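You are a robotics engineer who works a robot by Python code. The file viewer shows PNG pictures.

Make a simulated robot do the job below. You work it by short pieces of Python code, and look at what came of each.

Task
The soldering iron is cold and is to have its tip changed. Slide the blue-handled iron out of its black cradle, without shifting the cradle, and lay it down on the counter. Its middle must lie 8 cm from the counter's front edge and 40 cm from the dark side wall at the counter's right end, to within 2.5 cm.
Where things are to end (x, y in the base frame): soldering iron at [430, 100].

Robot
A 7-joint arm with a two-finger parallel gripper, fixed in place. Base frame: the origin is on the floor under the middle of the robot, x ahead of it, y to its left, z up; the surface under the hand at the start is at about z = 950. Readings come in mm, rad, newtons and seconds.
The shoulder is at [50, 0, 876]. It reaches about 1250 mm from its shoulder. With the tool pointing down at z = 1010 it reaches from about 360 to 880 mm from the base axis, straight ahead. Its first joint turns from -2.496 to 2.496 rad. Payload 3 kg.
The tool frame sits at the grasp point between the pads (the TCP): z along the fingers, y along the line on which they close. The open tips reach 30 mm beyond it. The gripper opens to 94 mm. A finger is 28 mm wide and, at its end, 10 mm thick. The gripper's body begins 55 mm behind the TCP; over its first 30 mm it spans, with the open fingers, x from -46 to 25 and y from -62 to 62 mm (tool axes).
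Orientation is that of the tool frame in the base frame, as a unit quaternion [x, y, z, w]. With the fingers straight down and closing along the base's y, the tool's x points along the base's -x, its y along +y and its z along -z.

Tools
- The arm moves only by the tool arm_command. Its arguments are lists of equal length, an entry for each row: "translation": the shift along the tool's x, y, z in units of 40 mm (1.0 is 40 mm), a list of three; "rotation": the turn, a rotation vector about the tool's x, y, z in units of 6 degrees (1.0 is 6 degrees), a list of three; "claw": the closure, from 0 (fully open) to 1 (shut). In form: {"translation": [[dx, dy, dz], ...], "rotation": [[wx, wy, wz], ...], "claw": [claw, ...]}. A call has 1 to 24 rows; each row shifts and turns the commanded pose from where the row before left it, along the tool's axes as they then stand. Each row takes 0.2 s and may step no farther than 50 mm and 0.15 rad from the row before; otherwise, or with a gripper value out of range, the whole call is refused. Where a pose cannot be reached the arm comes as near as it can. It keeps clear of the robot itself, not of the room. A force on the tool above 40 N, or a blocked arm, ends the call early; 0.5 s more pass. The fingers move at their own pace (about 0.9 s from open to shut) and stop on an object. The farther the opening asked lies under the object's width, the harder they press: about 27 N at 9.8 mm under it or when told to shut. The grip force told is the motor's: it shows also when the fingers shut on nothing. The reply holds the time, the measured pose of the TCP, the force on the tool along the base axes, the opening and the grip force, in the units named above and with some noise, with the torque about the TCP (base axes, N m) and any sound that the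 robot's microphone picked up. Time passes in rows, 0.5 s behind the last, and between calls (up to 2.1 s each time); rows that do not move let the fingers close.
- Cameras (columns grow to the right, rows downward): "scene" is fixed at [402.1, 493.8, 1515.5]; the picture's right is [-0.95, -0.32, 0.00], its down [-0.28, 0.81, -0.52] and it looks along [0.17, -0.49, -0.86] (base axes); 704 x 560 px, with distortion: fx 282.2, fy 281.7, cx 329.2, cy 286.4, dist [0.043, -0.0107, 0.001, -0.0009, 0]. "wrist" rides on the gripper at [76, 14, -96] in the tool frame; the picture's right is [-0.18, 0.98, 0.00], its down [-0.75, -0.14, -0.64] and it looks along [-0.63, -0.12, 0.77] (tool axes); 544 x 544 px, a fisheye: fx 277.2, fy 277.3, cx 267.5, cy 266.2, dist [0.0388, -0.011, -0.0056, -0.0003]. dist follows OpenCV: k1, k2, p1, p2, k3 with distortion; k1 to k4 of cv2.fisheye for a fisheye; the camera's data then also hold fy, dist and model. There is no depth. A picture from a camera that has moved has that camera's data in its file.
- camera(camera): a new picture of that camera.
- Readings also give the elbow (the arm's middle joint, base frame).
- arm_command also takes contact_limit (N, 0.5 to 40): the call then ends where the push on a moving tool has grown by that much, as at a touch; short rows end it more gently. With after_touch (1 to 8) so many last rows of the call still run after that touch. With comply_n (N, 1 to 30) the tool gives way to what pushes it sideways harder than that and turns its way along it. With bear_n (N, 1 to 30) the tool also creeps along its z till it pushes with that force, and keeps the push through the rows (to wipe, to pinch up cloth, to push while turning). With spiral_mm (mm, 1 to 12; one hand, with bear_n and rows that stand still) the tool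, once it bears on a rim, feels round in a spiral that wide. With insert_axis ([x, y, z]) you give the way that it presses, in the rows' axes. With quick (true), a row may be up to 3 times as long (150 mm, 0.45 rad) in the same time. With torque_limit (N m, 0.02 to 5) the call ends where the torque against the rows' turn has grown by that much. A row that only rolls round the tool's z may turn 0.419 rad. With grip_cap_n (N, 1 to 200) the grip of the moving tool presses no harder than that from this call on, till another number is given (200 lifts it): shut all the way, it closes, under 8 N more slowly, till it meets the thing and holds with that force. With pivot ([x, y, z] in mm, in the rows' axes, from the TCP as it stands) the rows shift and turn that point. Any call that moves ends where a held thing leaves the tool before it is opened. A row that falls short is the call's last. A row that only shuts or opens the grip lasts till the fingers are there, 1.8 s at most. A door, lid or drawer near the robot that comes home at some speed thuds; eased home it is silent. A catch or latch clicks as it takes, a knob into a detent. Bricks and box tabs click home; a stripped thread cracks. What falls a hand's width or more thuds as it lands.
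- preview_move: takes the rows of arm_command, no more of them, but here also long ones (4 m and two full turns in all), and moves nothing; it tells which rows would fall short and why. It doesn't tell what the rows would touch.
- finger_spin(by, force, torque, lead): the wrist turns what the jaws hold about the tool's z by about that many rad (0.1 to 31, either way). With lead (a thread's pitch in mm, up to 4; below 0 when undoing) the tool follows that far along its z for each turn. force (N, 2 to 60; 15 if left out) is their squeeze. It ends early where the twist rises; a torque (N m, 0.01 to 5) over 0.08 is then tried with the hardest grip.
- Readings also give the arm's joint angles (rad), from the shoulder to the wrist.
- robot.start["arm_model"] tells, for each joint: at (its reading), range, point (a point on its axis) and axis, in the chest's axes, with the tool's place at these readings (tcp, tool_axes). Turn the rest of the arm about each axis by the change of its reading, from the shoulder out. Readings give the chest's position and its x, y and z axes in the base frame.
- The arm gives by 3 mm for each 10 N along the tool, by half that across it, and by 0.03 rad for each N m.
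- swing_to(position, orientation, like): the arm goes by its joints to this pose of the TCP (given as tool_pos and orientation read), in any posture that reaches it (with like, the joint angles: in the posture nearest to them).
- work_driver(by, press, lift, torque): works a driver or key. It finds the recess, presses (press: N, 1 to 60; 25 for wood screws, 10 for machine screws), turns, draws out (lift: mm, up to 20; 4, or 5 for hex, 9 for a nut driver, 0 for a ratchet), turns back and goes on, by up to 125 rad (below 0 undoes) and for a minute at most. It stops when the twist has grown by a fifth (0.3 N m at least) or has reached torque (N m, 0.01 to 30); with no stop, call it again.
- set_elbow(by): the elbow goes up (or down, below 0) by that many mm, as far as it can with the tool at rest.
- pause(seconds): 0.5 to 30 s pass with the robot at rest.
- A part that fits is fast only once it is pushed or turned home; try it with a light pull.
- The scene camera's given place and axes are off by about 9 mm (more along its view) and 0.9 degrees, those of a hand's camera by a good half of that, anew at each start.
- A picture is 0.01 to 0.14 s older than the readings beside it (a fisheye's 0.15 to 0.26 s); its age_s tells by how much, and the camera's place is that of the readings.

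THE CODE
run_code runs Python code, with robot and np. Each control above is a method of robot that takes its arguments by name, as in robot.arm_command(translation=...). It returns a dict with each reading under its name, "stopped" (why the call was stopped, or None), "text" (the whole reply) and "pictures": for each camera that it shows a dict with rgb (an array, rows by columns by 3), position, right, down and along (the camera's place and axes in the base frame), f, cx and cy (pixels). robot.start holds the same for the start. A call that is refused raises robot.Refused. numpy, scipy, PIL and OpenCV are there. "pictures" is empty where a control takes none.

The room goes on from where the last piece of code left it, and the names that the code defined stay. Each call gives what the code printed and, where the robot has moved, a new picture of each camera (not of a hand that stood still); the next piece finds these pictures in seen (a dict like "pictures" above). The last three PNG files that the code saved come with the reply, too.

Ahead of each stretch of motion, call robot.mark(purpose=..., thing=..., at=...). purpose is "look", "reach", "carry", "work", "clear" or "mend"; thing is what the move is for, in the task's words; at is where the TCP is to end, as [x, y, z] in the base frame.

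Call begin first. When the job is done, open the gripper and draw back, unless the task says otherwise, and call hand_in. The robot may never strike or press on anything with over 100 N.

Request:
begin()

```text
The code runs in /workdir/runs/start0.
t: 0.0
tool_pos: [574.4, 7.4, 1188.6]
orientation: [0.0, 1.0, 0.0, 0.0]
force: [0.5, -0.1, 0.6]
ft_torque: [0.0, -0.01, 0.02]
gripper_width: 94.2
gripper_force: 0.1
joint angles: [-0.061, 0.079, 0.035, 0.346, -0.07, 0.51, 0.047]
elbow: [315.1, -5.9, 1507.0]
chest position: [-0.0, -1.2, 961.1]
chest axes: [[1.0, 0.0, -0.0001], [0.0, 1.0, 0.0], [0.0001, 0.0, 1.0]]
at 0 s; pictures: scene, wrist
```

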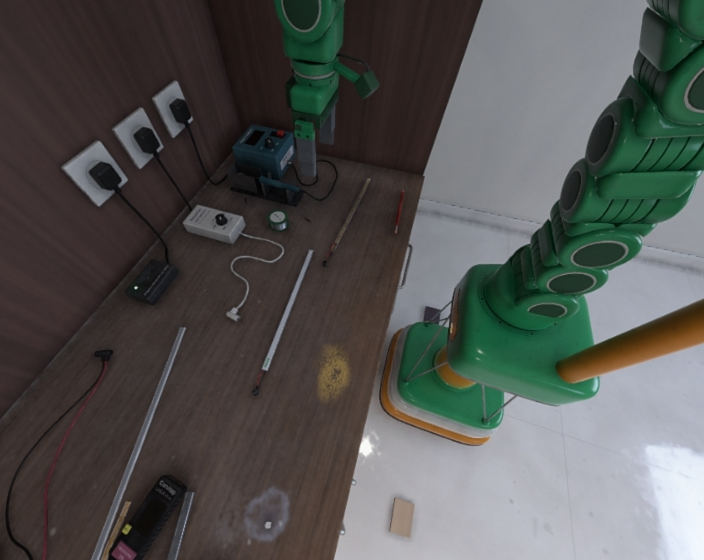

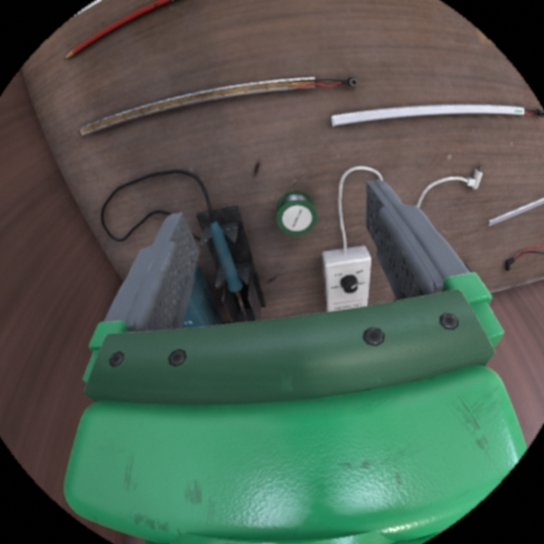

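```python
import cv2, json
from PIL import Image
s=robot.start
print(s.keys())
for k,v in s['pictures'].items():
    print(k,{a:b for a,b in v.items() if a!='rgb'})
print(s['arm_model'])
def crop(p,box,sc,name):
    im=Image.fromarray(p['rgb'] if isinstance(p,dict) else p).crop(box)
    im=im.resize((im.width*sc,im.height*sc),Image.BICUBIC)
    a=np.asarray(im).astype(float)/255
    Image.fromarray((255*a**0.7).astype(np.uint8)).save(name)
crop(s['pictures']['scene'],(210,110,360,240),7,'a.png')
crop(s['pictures']['wrist'],(90,150,330,340),5,'b.png')
```

```text
dict_keys(['stopped', 'text', 't', 'tool_pos', 'orientation', 'force', 'ft_torque', 'gripper_width', 'gripper_force', 'joint angles', 'elbow', 'chest position', 'chest axes', 'pictures', 'arm_model'])
scene {'position': array([ 402.1,  493.8, 1515.5]), 'right': array([-0.9461, -0.324 ,  0.    ]), 'down': array([-0.2774,  0.8099, -0.5169]), 'along': array([ 0.1675, -0.489 , -0.856 ]), 'f': 282.2, 'cx': 329.2, 'cy': 286.4, 'fy': 281.7, 'dist': array([ 0.043 , -0.0107,  0.001 , -0.0009,  0.    ]), 'model': 'radial', 'age_s': 0.073}
wrist {'position': array([ 497. ,   20.5, 1284.7]), 'right': array([ 0.185 ,  0.9827, -0.0013]), 'down': array([ 0.7529, -0.1409,  0.6429]), 'along': array([ 0.6316, -0.1199, -0.7659]), 'f': 277.2, 'cx': 267.5, 'cy': 266.2, 'fy': 277.3, 'dist': array([ 0.0388, -0.011 , -0.0056, -0.0003]), 'model': 'fisheye', 'age_s': 0.166}
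{'at': [-0.06091, 0.07767, 0.0356, 0.3447, -0.06929, 0.50964, 0.04747], 'range': [[-2.46091, 2.46091], [-0.41888, 0.64577], [-0.62832, 0.62832], [-0.29671, 0.64577], [-2.86234, 2.86234], [-0.68068, 0.68068], [-3.00197, 3.00197]], 'point': [[49.9, 0.0, -84.8], [68.9, 1.1, 162.6], [106.8, 0.5, 321.8], [314.3, -5.6, 543.1], [396.0, -1.7, 539.7], [574.4, 6.7, 422.6], [574.4, 6.7, 362.6]], 'axis': [[0.0001, 0.0, -1.0], [-0.1829, 2.9944, 0.0001], [1.9423, 0.1186, -0.462], [-0.1776, 3.9864, 0.2769], [0.998, 0.0474, -0.0417], [-0.1422, 2.9966, -0.0001], [0.0002, 0.0, -1.0]], 'slides': [False, False, False, False, False, False, False], 'tcp': [574.5, 6.7, 227.6], 'tool_axes': [[-1.0, 0.0, -0.0002], [0.0, 1.0, 0.0], [0.0002, 0.0, -1.0]]}
at 0 s; pictures: a.png, b.png
```

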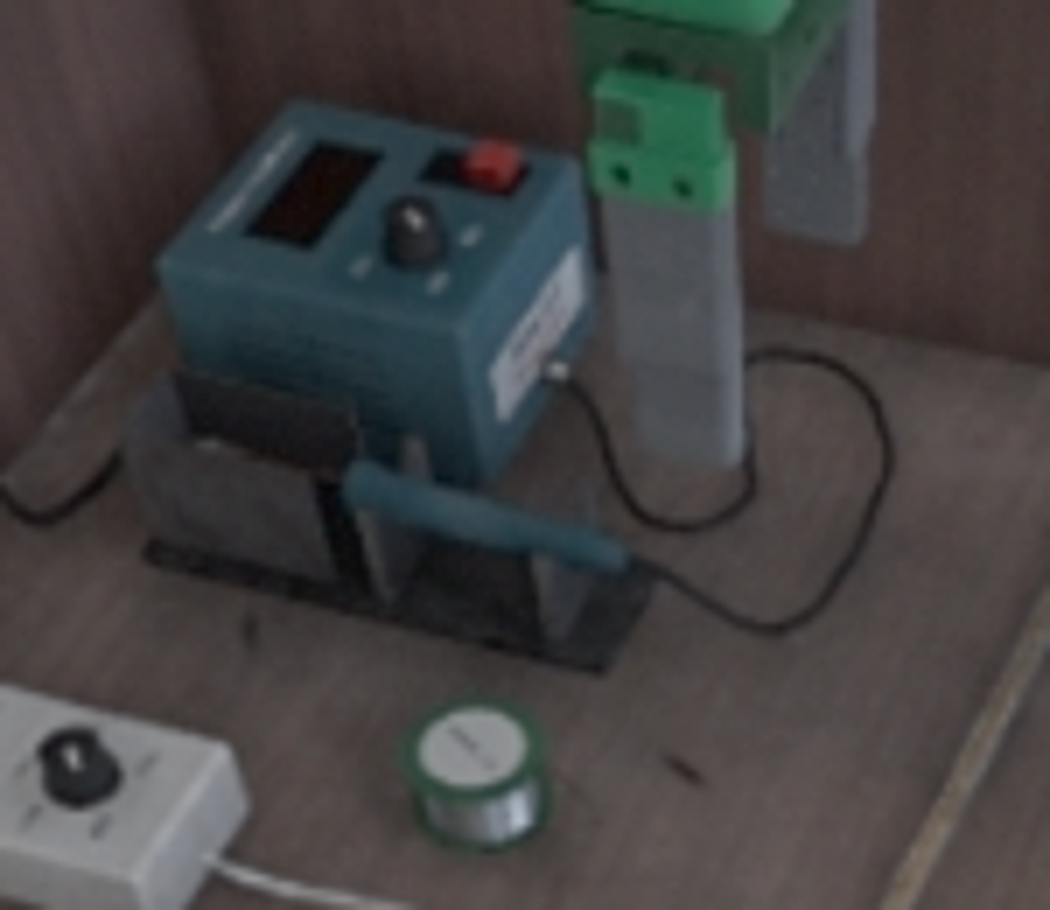

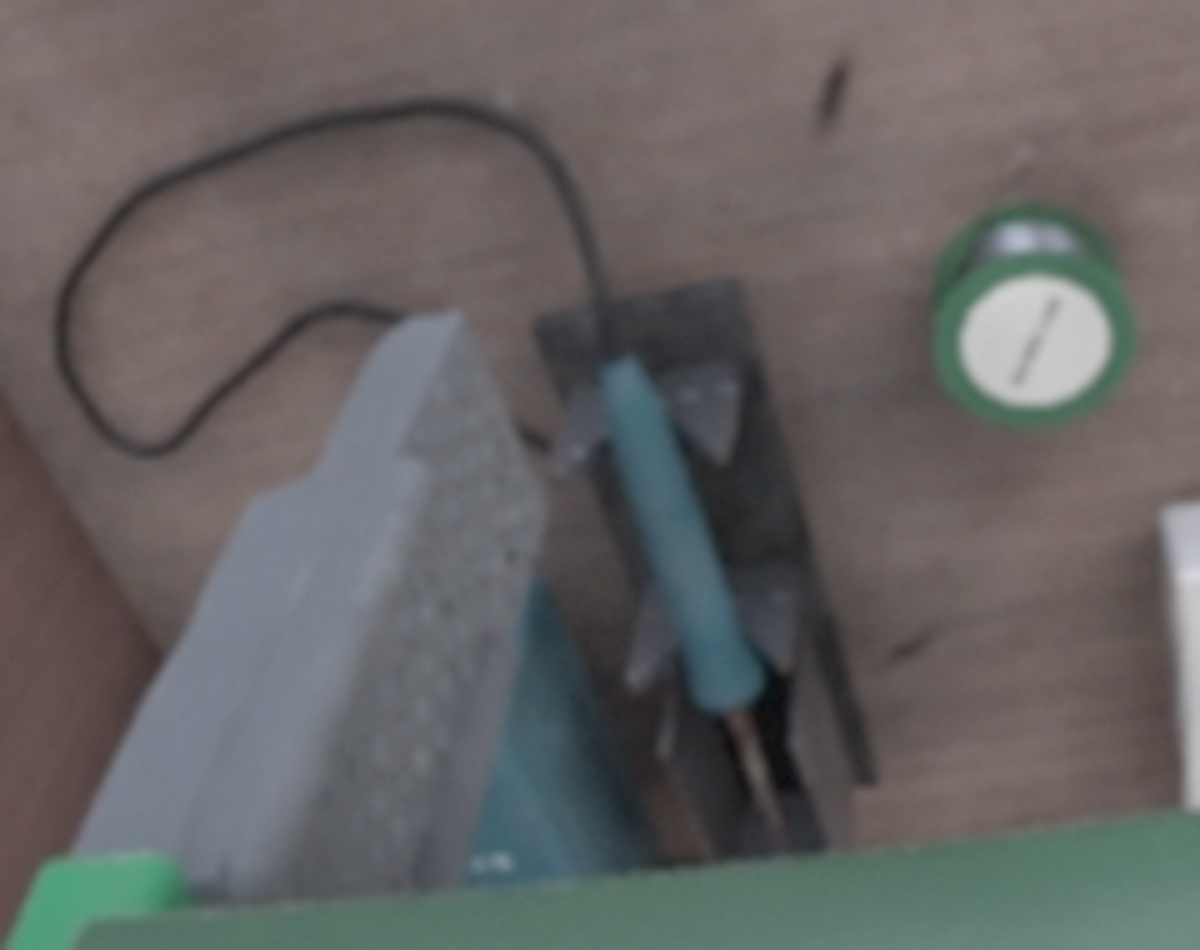

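```python
def avg(cam,n=8):
    L=[]
    for i in range(n):
        r=robot.camera(camera=cam); p=r['pictures'][cam]; L.append(p['rgb'].astype(float))
    p=dict(p); p['rgb']=np.mean(L,0).round().astype(np.uint8); p['f32']=np.mean(L,0); return p
def K(p): return np.array([[p['f'],0,p['cx']],[0,p['fy'],p['cy']],[0,0,1.]])
def Rm(p): return np.array([p['right'],p['down'],p['along']]).T
def ray(p,uv):
    uv=np.array(uv,float).reshape(1,1,2)
    if p['model']=='fisheye': n=cv2.fisheye.undistortPoints(uv,K(p),np.array(p['dist']))
    else: n=cv2.undistortPoints(uv,K(p),np.array(p['dist']))
    d=Rm(p)@np.r_[n.ravel(),1]; return d/np.linalg.norm(d)
def onz(p,uv,z=950):
    d=ray(p,uv); o=np.array(p['position']); return o+d*(z-o[2])/d[2]
def proj(p,P):
    c=((np.array(P,float).reshape(-1,3)-p['position'])@Rm(p)).reshape(-1,1,3)
    if p['model']=='fisheye': uv,_=cv2.fisheye.projectPoints(c,np.zeros(3),np.zeros(3),K(p),np.array(p['dist']))
    else: uv,_=cv2.projectPoints(c,np.zeros(3),np.zeros(3),K(p),np.array(p['dist']))
    return uv.reshape(-1,2)
def tri(obs):
    A=np.zeros((3,3));b=np.zeros(3);rs=[]
    for p,uv in obs:
        d=ray(p,uv);M=np.eye(3)-np.outer(d,d);A+=M;b+=M@p['position'];rs.append((M,p['position']))
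    X=np.linalg.solve(A,b); return X.round(1),[round(np.linalg.norm(M@(X-o)),1) for M,o in rs]
def ortho(p,x0,x1,y0,y1,z,sc,name,g=0.7):
    xs=np.arange(x1,x0,-1/sc);ys=np.arange(y1,y0,-1/sc)
    X,Y=np.meshgrid(xs,ys,indexing='ij')
    uv=proj(p,np.c_[X.ravel(),Y.ravel(),np.full(X.size,z)]).reshape(*X.shape,2).astype(np.float32)
    im=cv2.remap(p['rgb'],uv[...,0],uv[...,1],cv2.INTER_CUBIC)
    im=(255*(im/255.)**g).astype(np.uint8).copy()
    st=50
    for x in range(int(np.ceil(x0/st))*st,x1,st):
        r=int((x1-x)*sc); cv2.line(im,(0,r),(12,r),(255,255,0),1); cv2.putText(im,str(x),(14,r+4),0,0.4,(255,255,0))
        for y in range(int(np.ceil(y0/st))*st,y1,st):
            cv2.circle(im,(int((y1-y)*sc),r),1,(255,255,0),-1)
    for y in range(int(np.ceil(y0/st))*st,y1,st):
        c=int((y1-y)*sc); cv2.line(im,(c,0),(c,12),(255,255,0),1); cv2.putText(im,str(y),(c-12,24),0,0.4,(255,255,0))
    Image.fromarray(im).save(name)
S0=avg('scene');W0=avg('wrist')
ortho(S0,300,1000,-400,600,950,1.2,'a.png');ortho(W0,300,1000,-400,600,950,1.2,'b.png')
crop(S0,(220,150,320,215),12,'c.png')
```

```text
at 0 s; pictures: a.png, b.png, c.png
```

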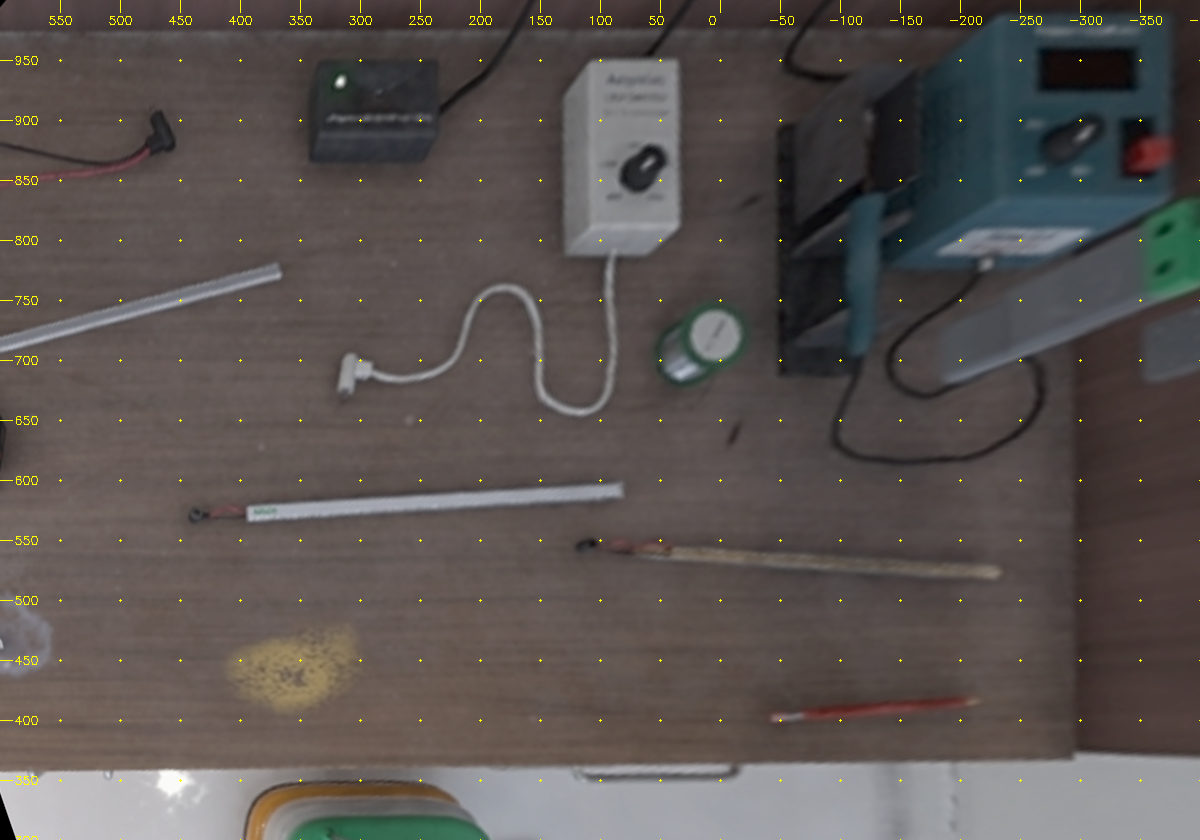

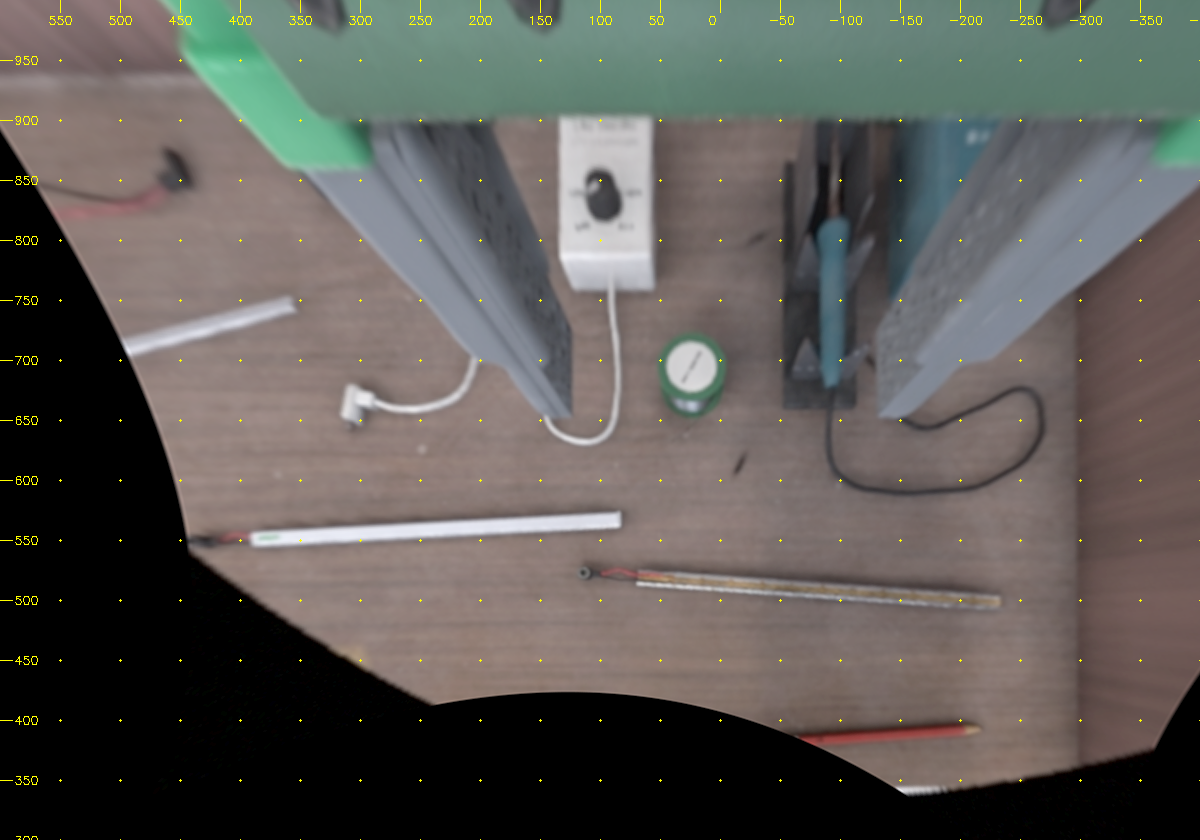

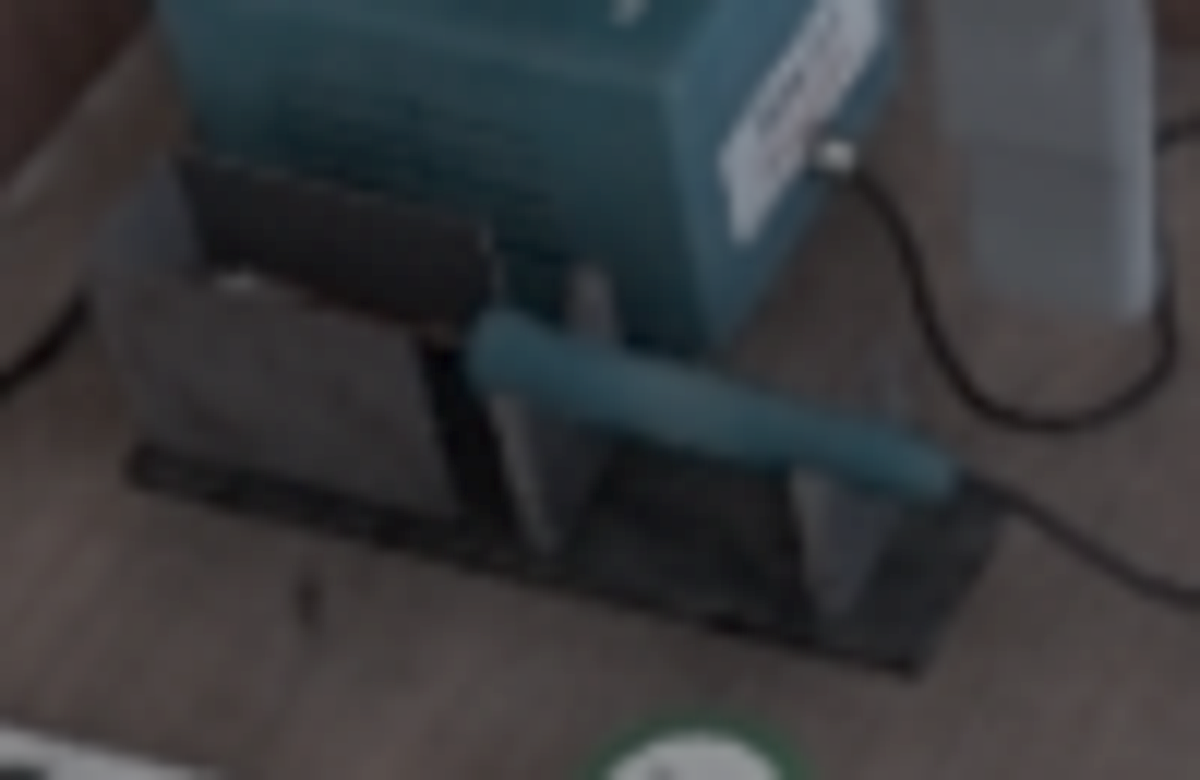

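```python
ortho(S0,330,900,-330,330,950,2,'a.png');ortho(W0,330,900,-330,330,950,2,'b.png')
crop(S0,(270,40,390,190),7,'c.png')
```

```text
at 0 s; pictures: a.png, b.png, c.png
```

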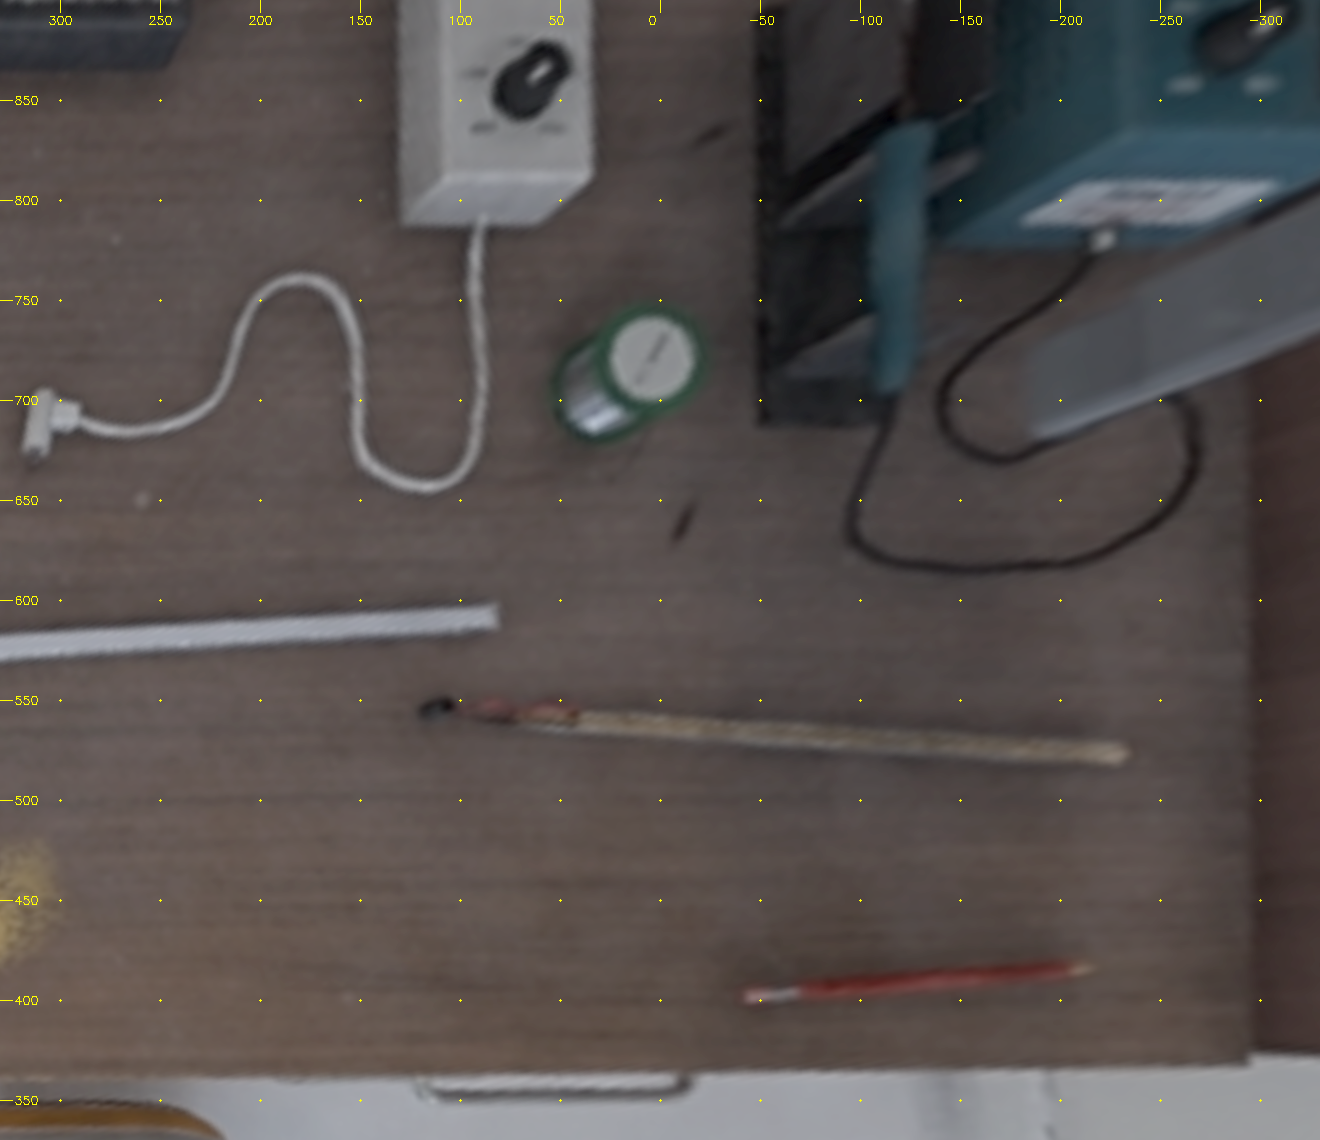

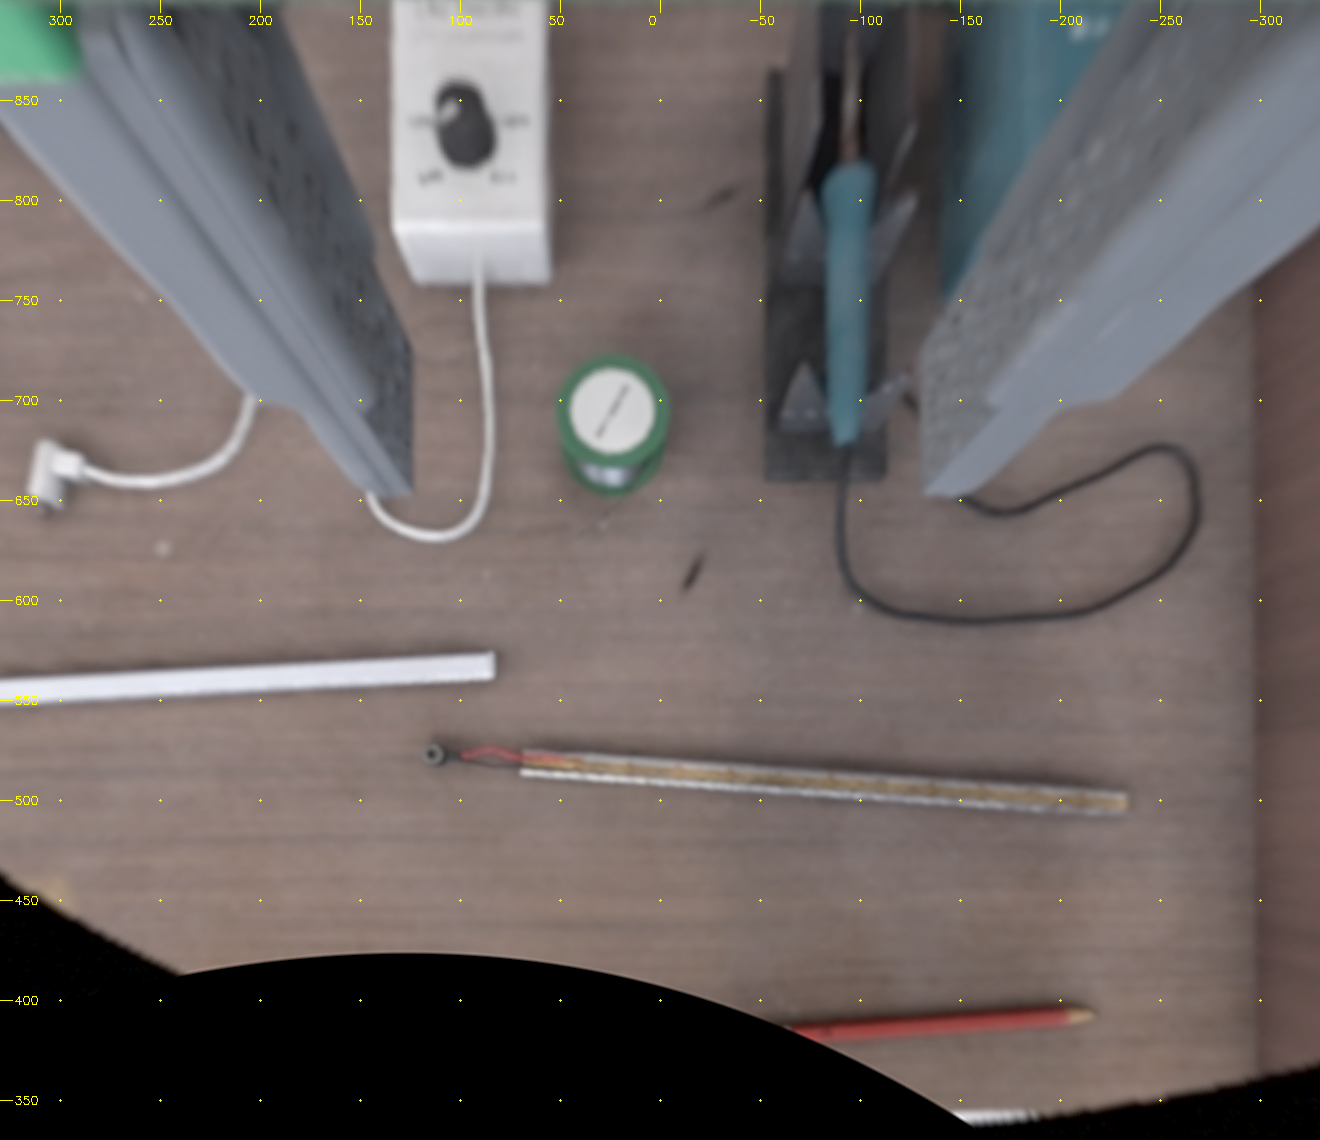

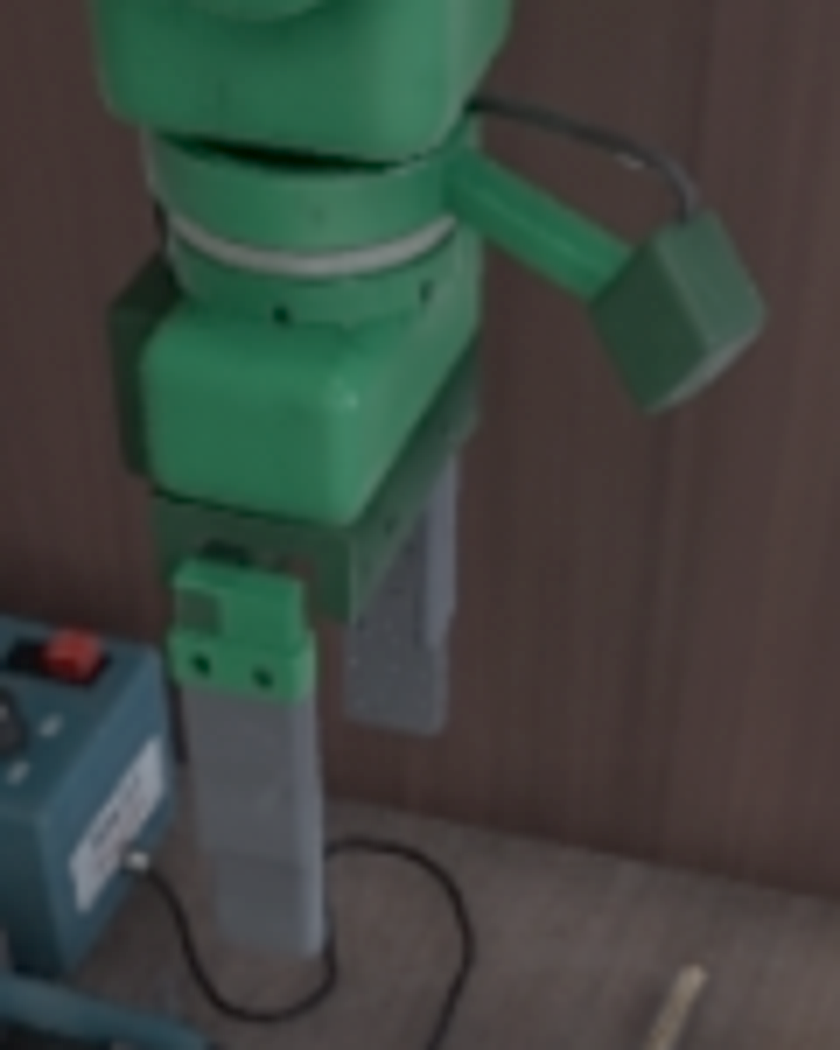

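```python
from scipy.optimize import least_squares
from scipy.spatial.transform import Rotation as Ro
def o2p(p,c,r,x1=900,y1=330,sc=2,z=950): return proj(p,[x1-r/sc,y1-c/sc,z])[0]
def c2p(box,sc,c,r): return np.array([box[0]+(c+.5)/sc-.5,box[1]+(r+.5)/sc-.5])
def adj(p,v):
    q=dict(p);R=Rm(p);U,_,Vt=np.linalg.svd(R);R=U@Vt
    q['position']=p['position']+R@v[:3];R2=R@Ro.from_rotvec(np.radians(v[3:6])).as_matrix()
    q['right'],q['down'],q['along']=R2.T;return q
pairs={'b1':((683,523),(693,573),0),'b2':((712,134),(720,197),0),'pen':((1094,968),(1096,1015),3.5),
'led1':((1128,753),(1127,803),3),'led2':((497,616),(494,666),6),'spool':((653,358),(612,410),None),
'crc':((758,425),(766,480),2),'box':((403,225),(413,283),0),'boxt':((443,176),(394,221),None),'boxt2':((594,176),(548,221),None),
'hb':((889,388),(844,441),None),'hf':((906,128),(850,170),None),'plug':((37,424),(45,474),5)}
names=list(pairs)
obs=[(o2p(S0,*pairs[n][0]),o2p(W0,*pairs[n][1])) for n in names]
edge=[o2p(S0,c,r) for c,r in [(20,1078),(350,1076),(800,1070),(1240,1065)]]
wallS=[o2p(S0,c,r) for c,r in [(1250,1040),(1249,500)]];wallW=[o2p(W0,c,r) for c,r in [(1257,1040),(1255,400)]]
T=np.array(s['tool_pos']);bx=(270,40)
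def res(v):
    S=adj(S0,v[:6]);W=adj(W0,v[6:12]);zt=v[12];hw=v[13];P=v[14:].reshape(-1,3);r=[]
    r+=list(v[:3]/[6,6,9])+list(v[3:6]/.6)+list(v[6:9]/3.5)+list(v[9:12]/.35)+[(zt-950)/3,(hw-13)/2]
    for n,(a,b),X in zip(names,obs,P):
        r+=list((proj(S,X)[0]-a)/.6)+list((proj(W,X)[0]-b)/.6)
        if pairs[n][2] is not None:r.append((X[2]-zt-pairs[n][2])/1.5)
    r+=[(onz(S,e,zt)[0]-350)/3 for e in edge]+[(onz(S,e,zt)[1]+300)/4 for e in wallS]+[(onz(W,e,zt)[1]+300)/4 for e in wallW]
    for X,uv in [((hw,-47,-30),(348,725)),((-hw,-47,-30),(436,736)),((hw,57,-30),(218,945)),((-hw,57,-30),(308,957))]:
        r+=list((proj(S,T+X)[0]-c2p(bx,7,*uv))/1.)
    for X,uv in [((-hw,47,-30),(411,495)),((hw,47,-30),(412,347)),((-hw,-47,-30),(924,495)),((hw,-47,-30),(921,355))]:
        r+=list((proj(W,T+X)[0]-o2p(W0,*uv))/2.)
    return np.array(r)
v0=np.r_[np.zeros(12),950,13,np.array([tri([(S0,a),(W0,b)])[0] for a,b in obs]).ravel()]
f=least_squares(res,v0);v=f.x
np.set_printoptions(precision=2,suppress=True,linewidth=150)
print(v[:14]);print(f.fun)
for n,X in zip(names,v[14:].reshape(-1,3)):print(n,X)
vS,vW=v[:6],v[6:12]
```

```text
[  9.62  -2.42  13.99   0.09   0.69   0.21  -2.72   3.72   5.59  -0.17  -0.03   0.1  948.96  13.28]
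[ 1.6  -0.4   1.55  0.15  1.14  0.35 -0.78  1.06  1.6  -0.47 -0.08  0.27 -0.35  0.14  0.   -0.28  0.08 -0.05 -0.15  0.53  0.26  0.1   0.42 -0.13
 -0.55 -0.07 -0.19 -0.25 -0.13 -0.36  0.37 -0.23 -0.05  0.1   0.08  0.39 -0.11  0.1   0.26  0.16  0.1   0.01  0.1   0.71 -0.35  0.3   0.24 -0.34
  0.23  0.59 -0.17  0.27  0.26 -0.32 -0.31 -0.   -0.29 -0.39 -0.38 -0.   -0.34  0.09  0.06  0.01  0.05 -0.21 -0.25  0.01 -0.2   0.28 -0.07  0.2
  0.22 -0.28 -0.06 -0.25  0.03  0.15 -0.11  0.09 -0.24 -0.34 -0.11 -0.65 -0.36  0.37  0.07 -0.65  0.55  0.72 -0.78  0.16 -0.52 -0.64  0.51  0.09
  0.23  0.49]
b1 [620.13 -20.4  948.74]
b2 [809.05 -34.34 948.75]
pen [ 400.03 -218.56  952.26]
led1 [ 504.76 -234.45  952.11]
led2 [572.48  77.68 955.35]
spool [685.09  19.6  976.94]
crc [666.06 -56.48 950.44]
box [765.42 118.98 949.35]
boxt [769.59 118.56 979.21]
boxt2 [769.04  48.52 979.65]
hb [667.38 -84.55 982.92]
hf [781.9  -84.88 990.4 ]
plug [668.05 299.52 953.54]
at 0 s; pictures: none, as the robot has not moved
```

```python
cmdP=np.array(s['tool_pos'],float);cmdR=Ro.from_quat(s['orientation']);cmdC=0.
R0=Ro.from_quat([0,1,0,0])
def rows(poses):
    P,R=cmdP,cmdR;t=[];r=[];c=[]
    for p,q,cl in poses:
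        t.append((R.inv().apply(np.array(p)-P)/40).tolist());r.append((np.degrees((R.inv()*q).as_rotvec())/6).tolist());c.append(float(cl));P,R=np.array(p,float),q
    return dict(translation=t,rotation=r,claw=c)
def run(poses,**kw):
    global cmdP,cmdR,cmdC,last
    last=robot.arm_command(**rows(poses),**kw)
    if last['stopped']: cmdP=np.array(last['tool_pos'],float);cmdR=Ro.from_quat(last['orientation'])
    else: cmdP=np.array(poses[-1][0],float);cmdR=poses[-1][1]
    cmdC=poses[-1][2];print(last['text']);return last
ease=lambda u:u*u*(3-2*u)
def line(p,q=None,cl=None,n=8):
    q=cmdR if q is None else q;cl=cmdC if cl is None else cl;w=(cmdR.inv()*q).as_rotvec()
    return [(cmdP+(np.array(p)-cmdP)*ease(i/n),cmdR*Ro.from_rotvec(w*ease(i/n)),cmdC+(cl-cmdC)*i/n) for i in range(1,n+1)]
goal=[724,-85,1068]
L=line(goal,R0,0.5,9)
print(robot.preview_move(**rows(L+[([728,-85,1008],R0,.5),([650,-85,1020],R0,.5),([430,60,1060],Ro.from_euler('z',90,degrees=True)*R0,.5),([430,60,981],Ro.from_euler('z',90,degrees=True)*R0,.5)]))['text'])
robot.mark(purpose='reach',thing='soldering iron',at=goal)
run(L)
W1=avg('wrist');S1=avg('scene');r1=last
crop(W1,(120,100,400,350),4,'a.png');crop(S1,(210,100,340,230),8,'b.png')
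```

```text
every row is in reach
t: 2.3
tool_pos: [725.0, -85.8, 1068.4]
orientation: [-0.001, 1.0, -0.001, -0.001]
force: [-0.5, 0.0, 0.2]
ft_torque: [0.0, 0.02, -0.02]
gripper_width: 47.0
gripper_force: 0.1
joint angles: [0.009, 0.218, 0.086, 0.257, -0.138, 0.485, -0.099]
elbow: [468.3, -56.1, 1401.3]
joints allow a turn about the tool's z of: [3.142, -2.793]
chest position: [-0.0, -1.2, 961.1]
chest axes: [[1.0, 0.0, -0.0001], [0.0, 1.0, 0.0], [0.0001, 0.0, 1.0]]
at 2 s; pictures: scene, wrist, a.png, b.png
```

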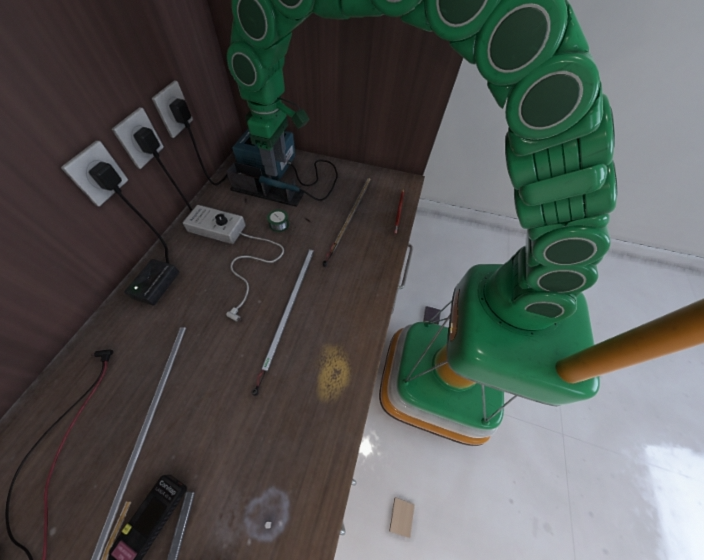

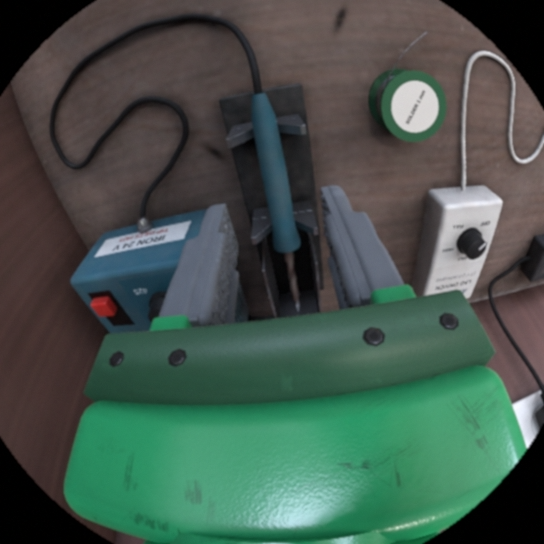

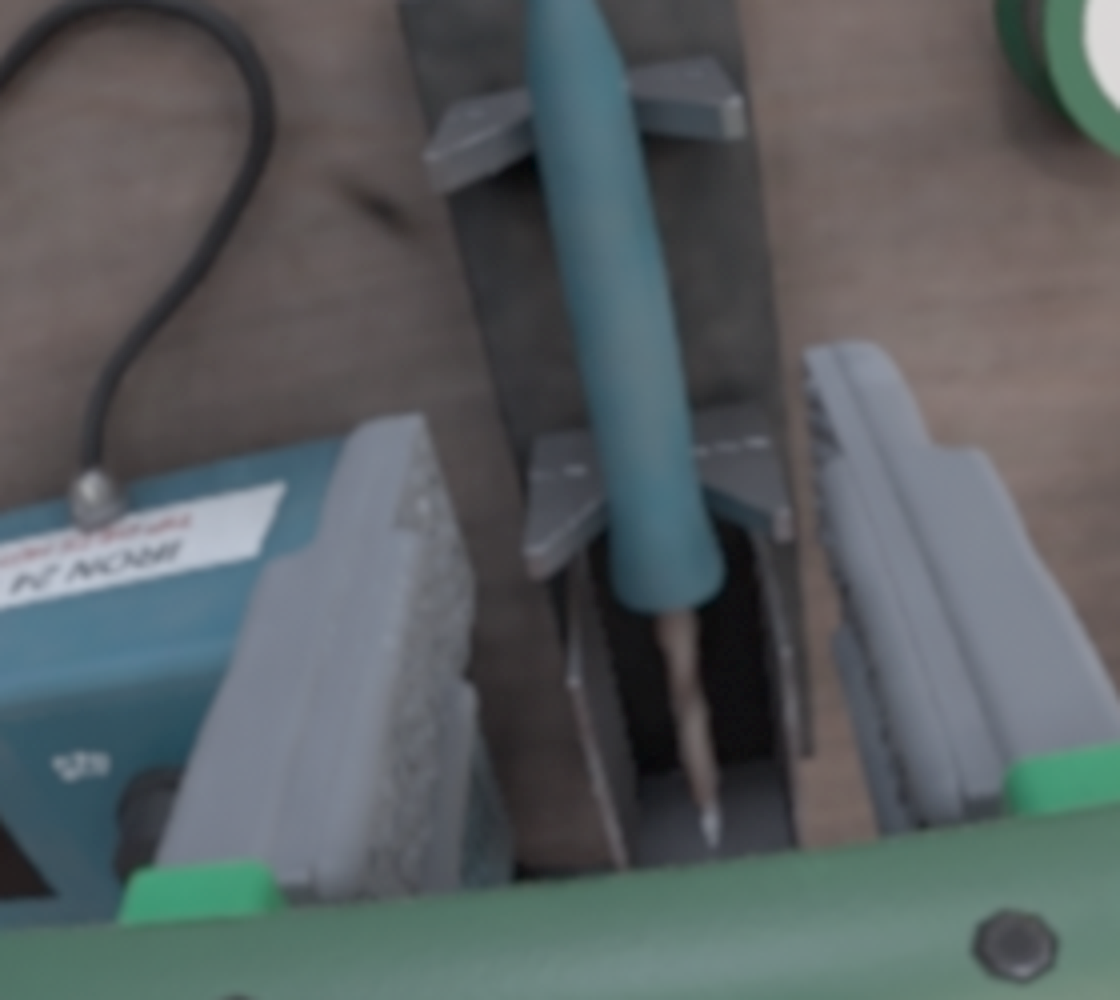

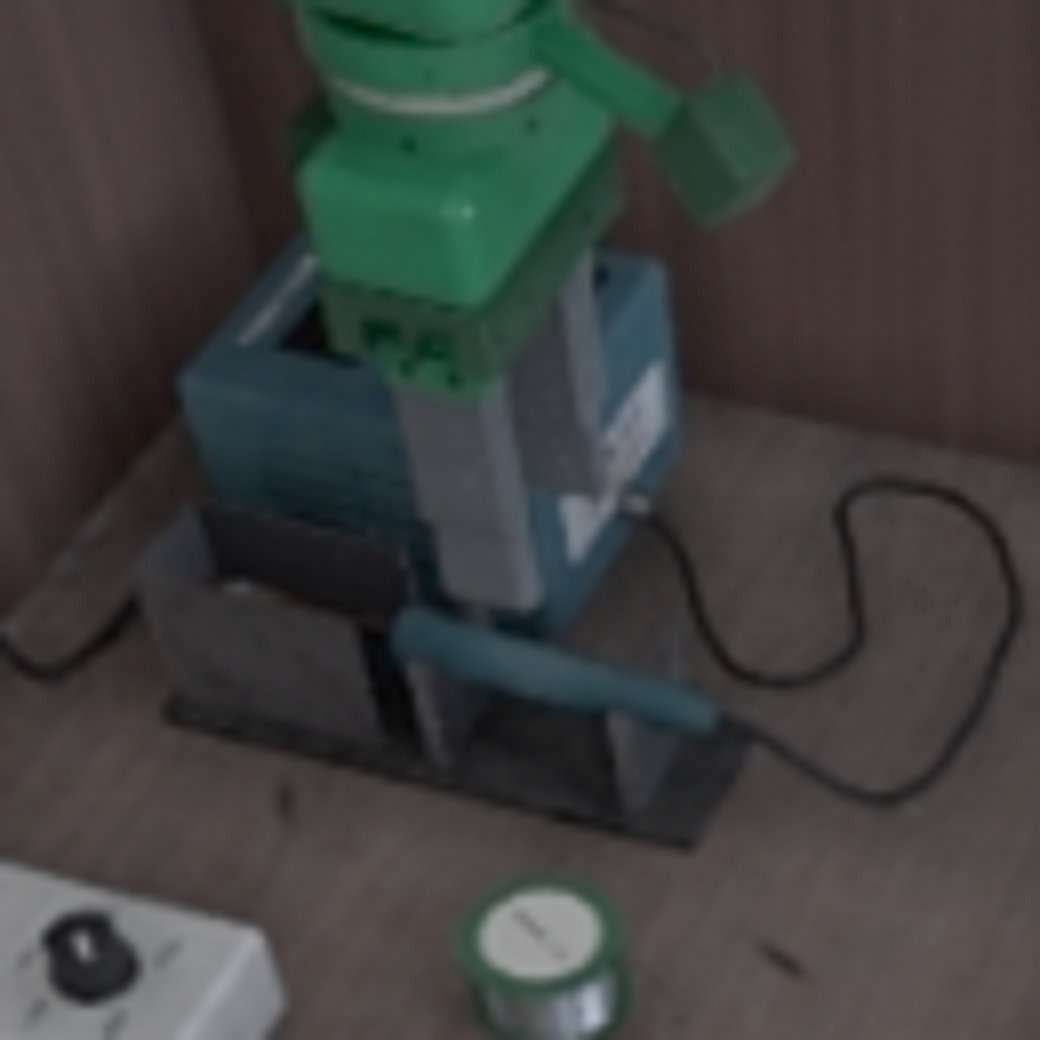

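```python
ortho(W1,580,900,-260,140,950,3,'a.png')
ortho(adj(W1,vW),640,900,-160,-10,987,4,'b.png')
ortho(adj(S0,vS),640,900,-160,-10,987,4,'c.png')
a=np.hstack([np.array(Image.open(n)) for n in('b.png','c.png')]);Image.fromarray(a).save('b.png')
ortho(adj(W0,vW),640,900,-160,-10,987,4,'c.png')
```

```text
at 2 s; pictures: a.png, b.png, c.png
```

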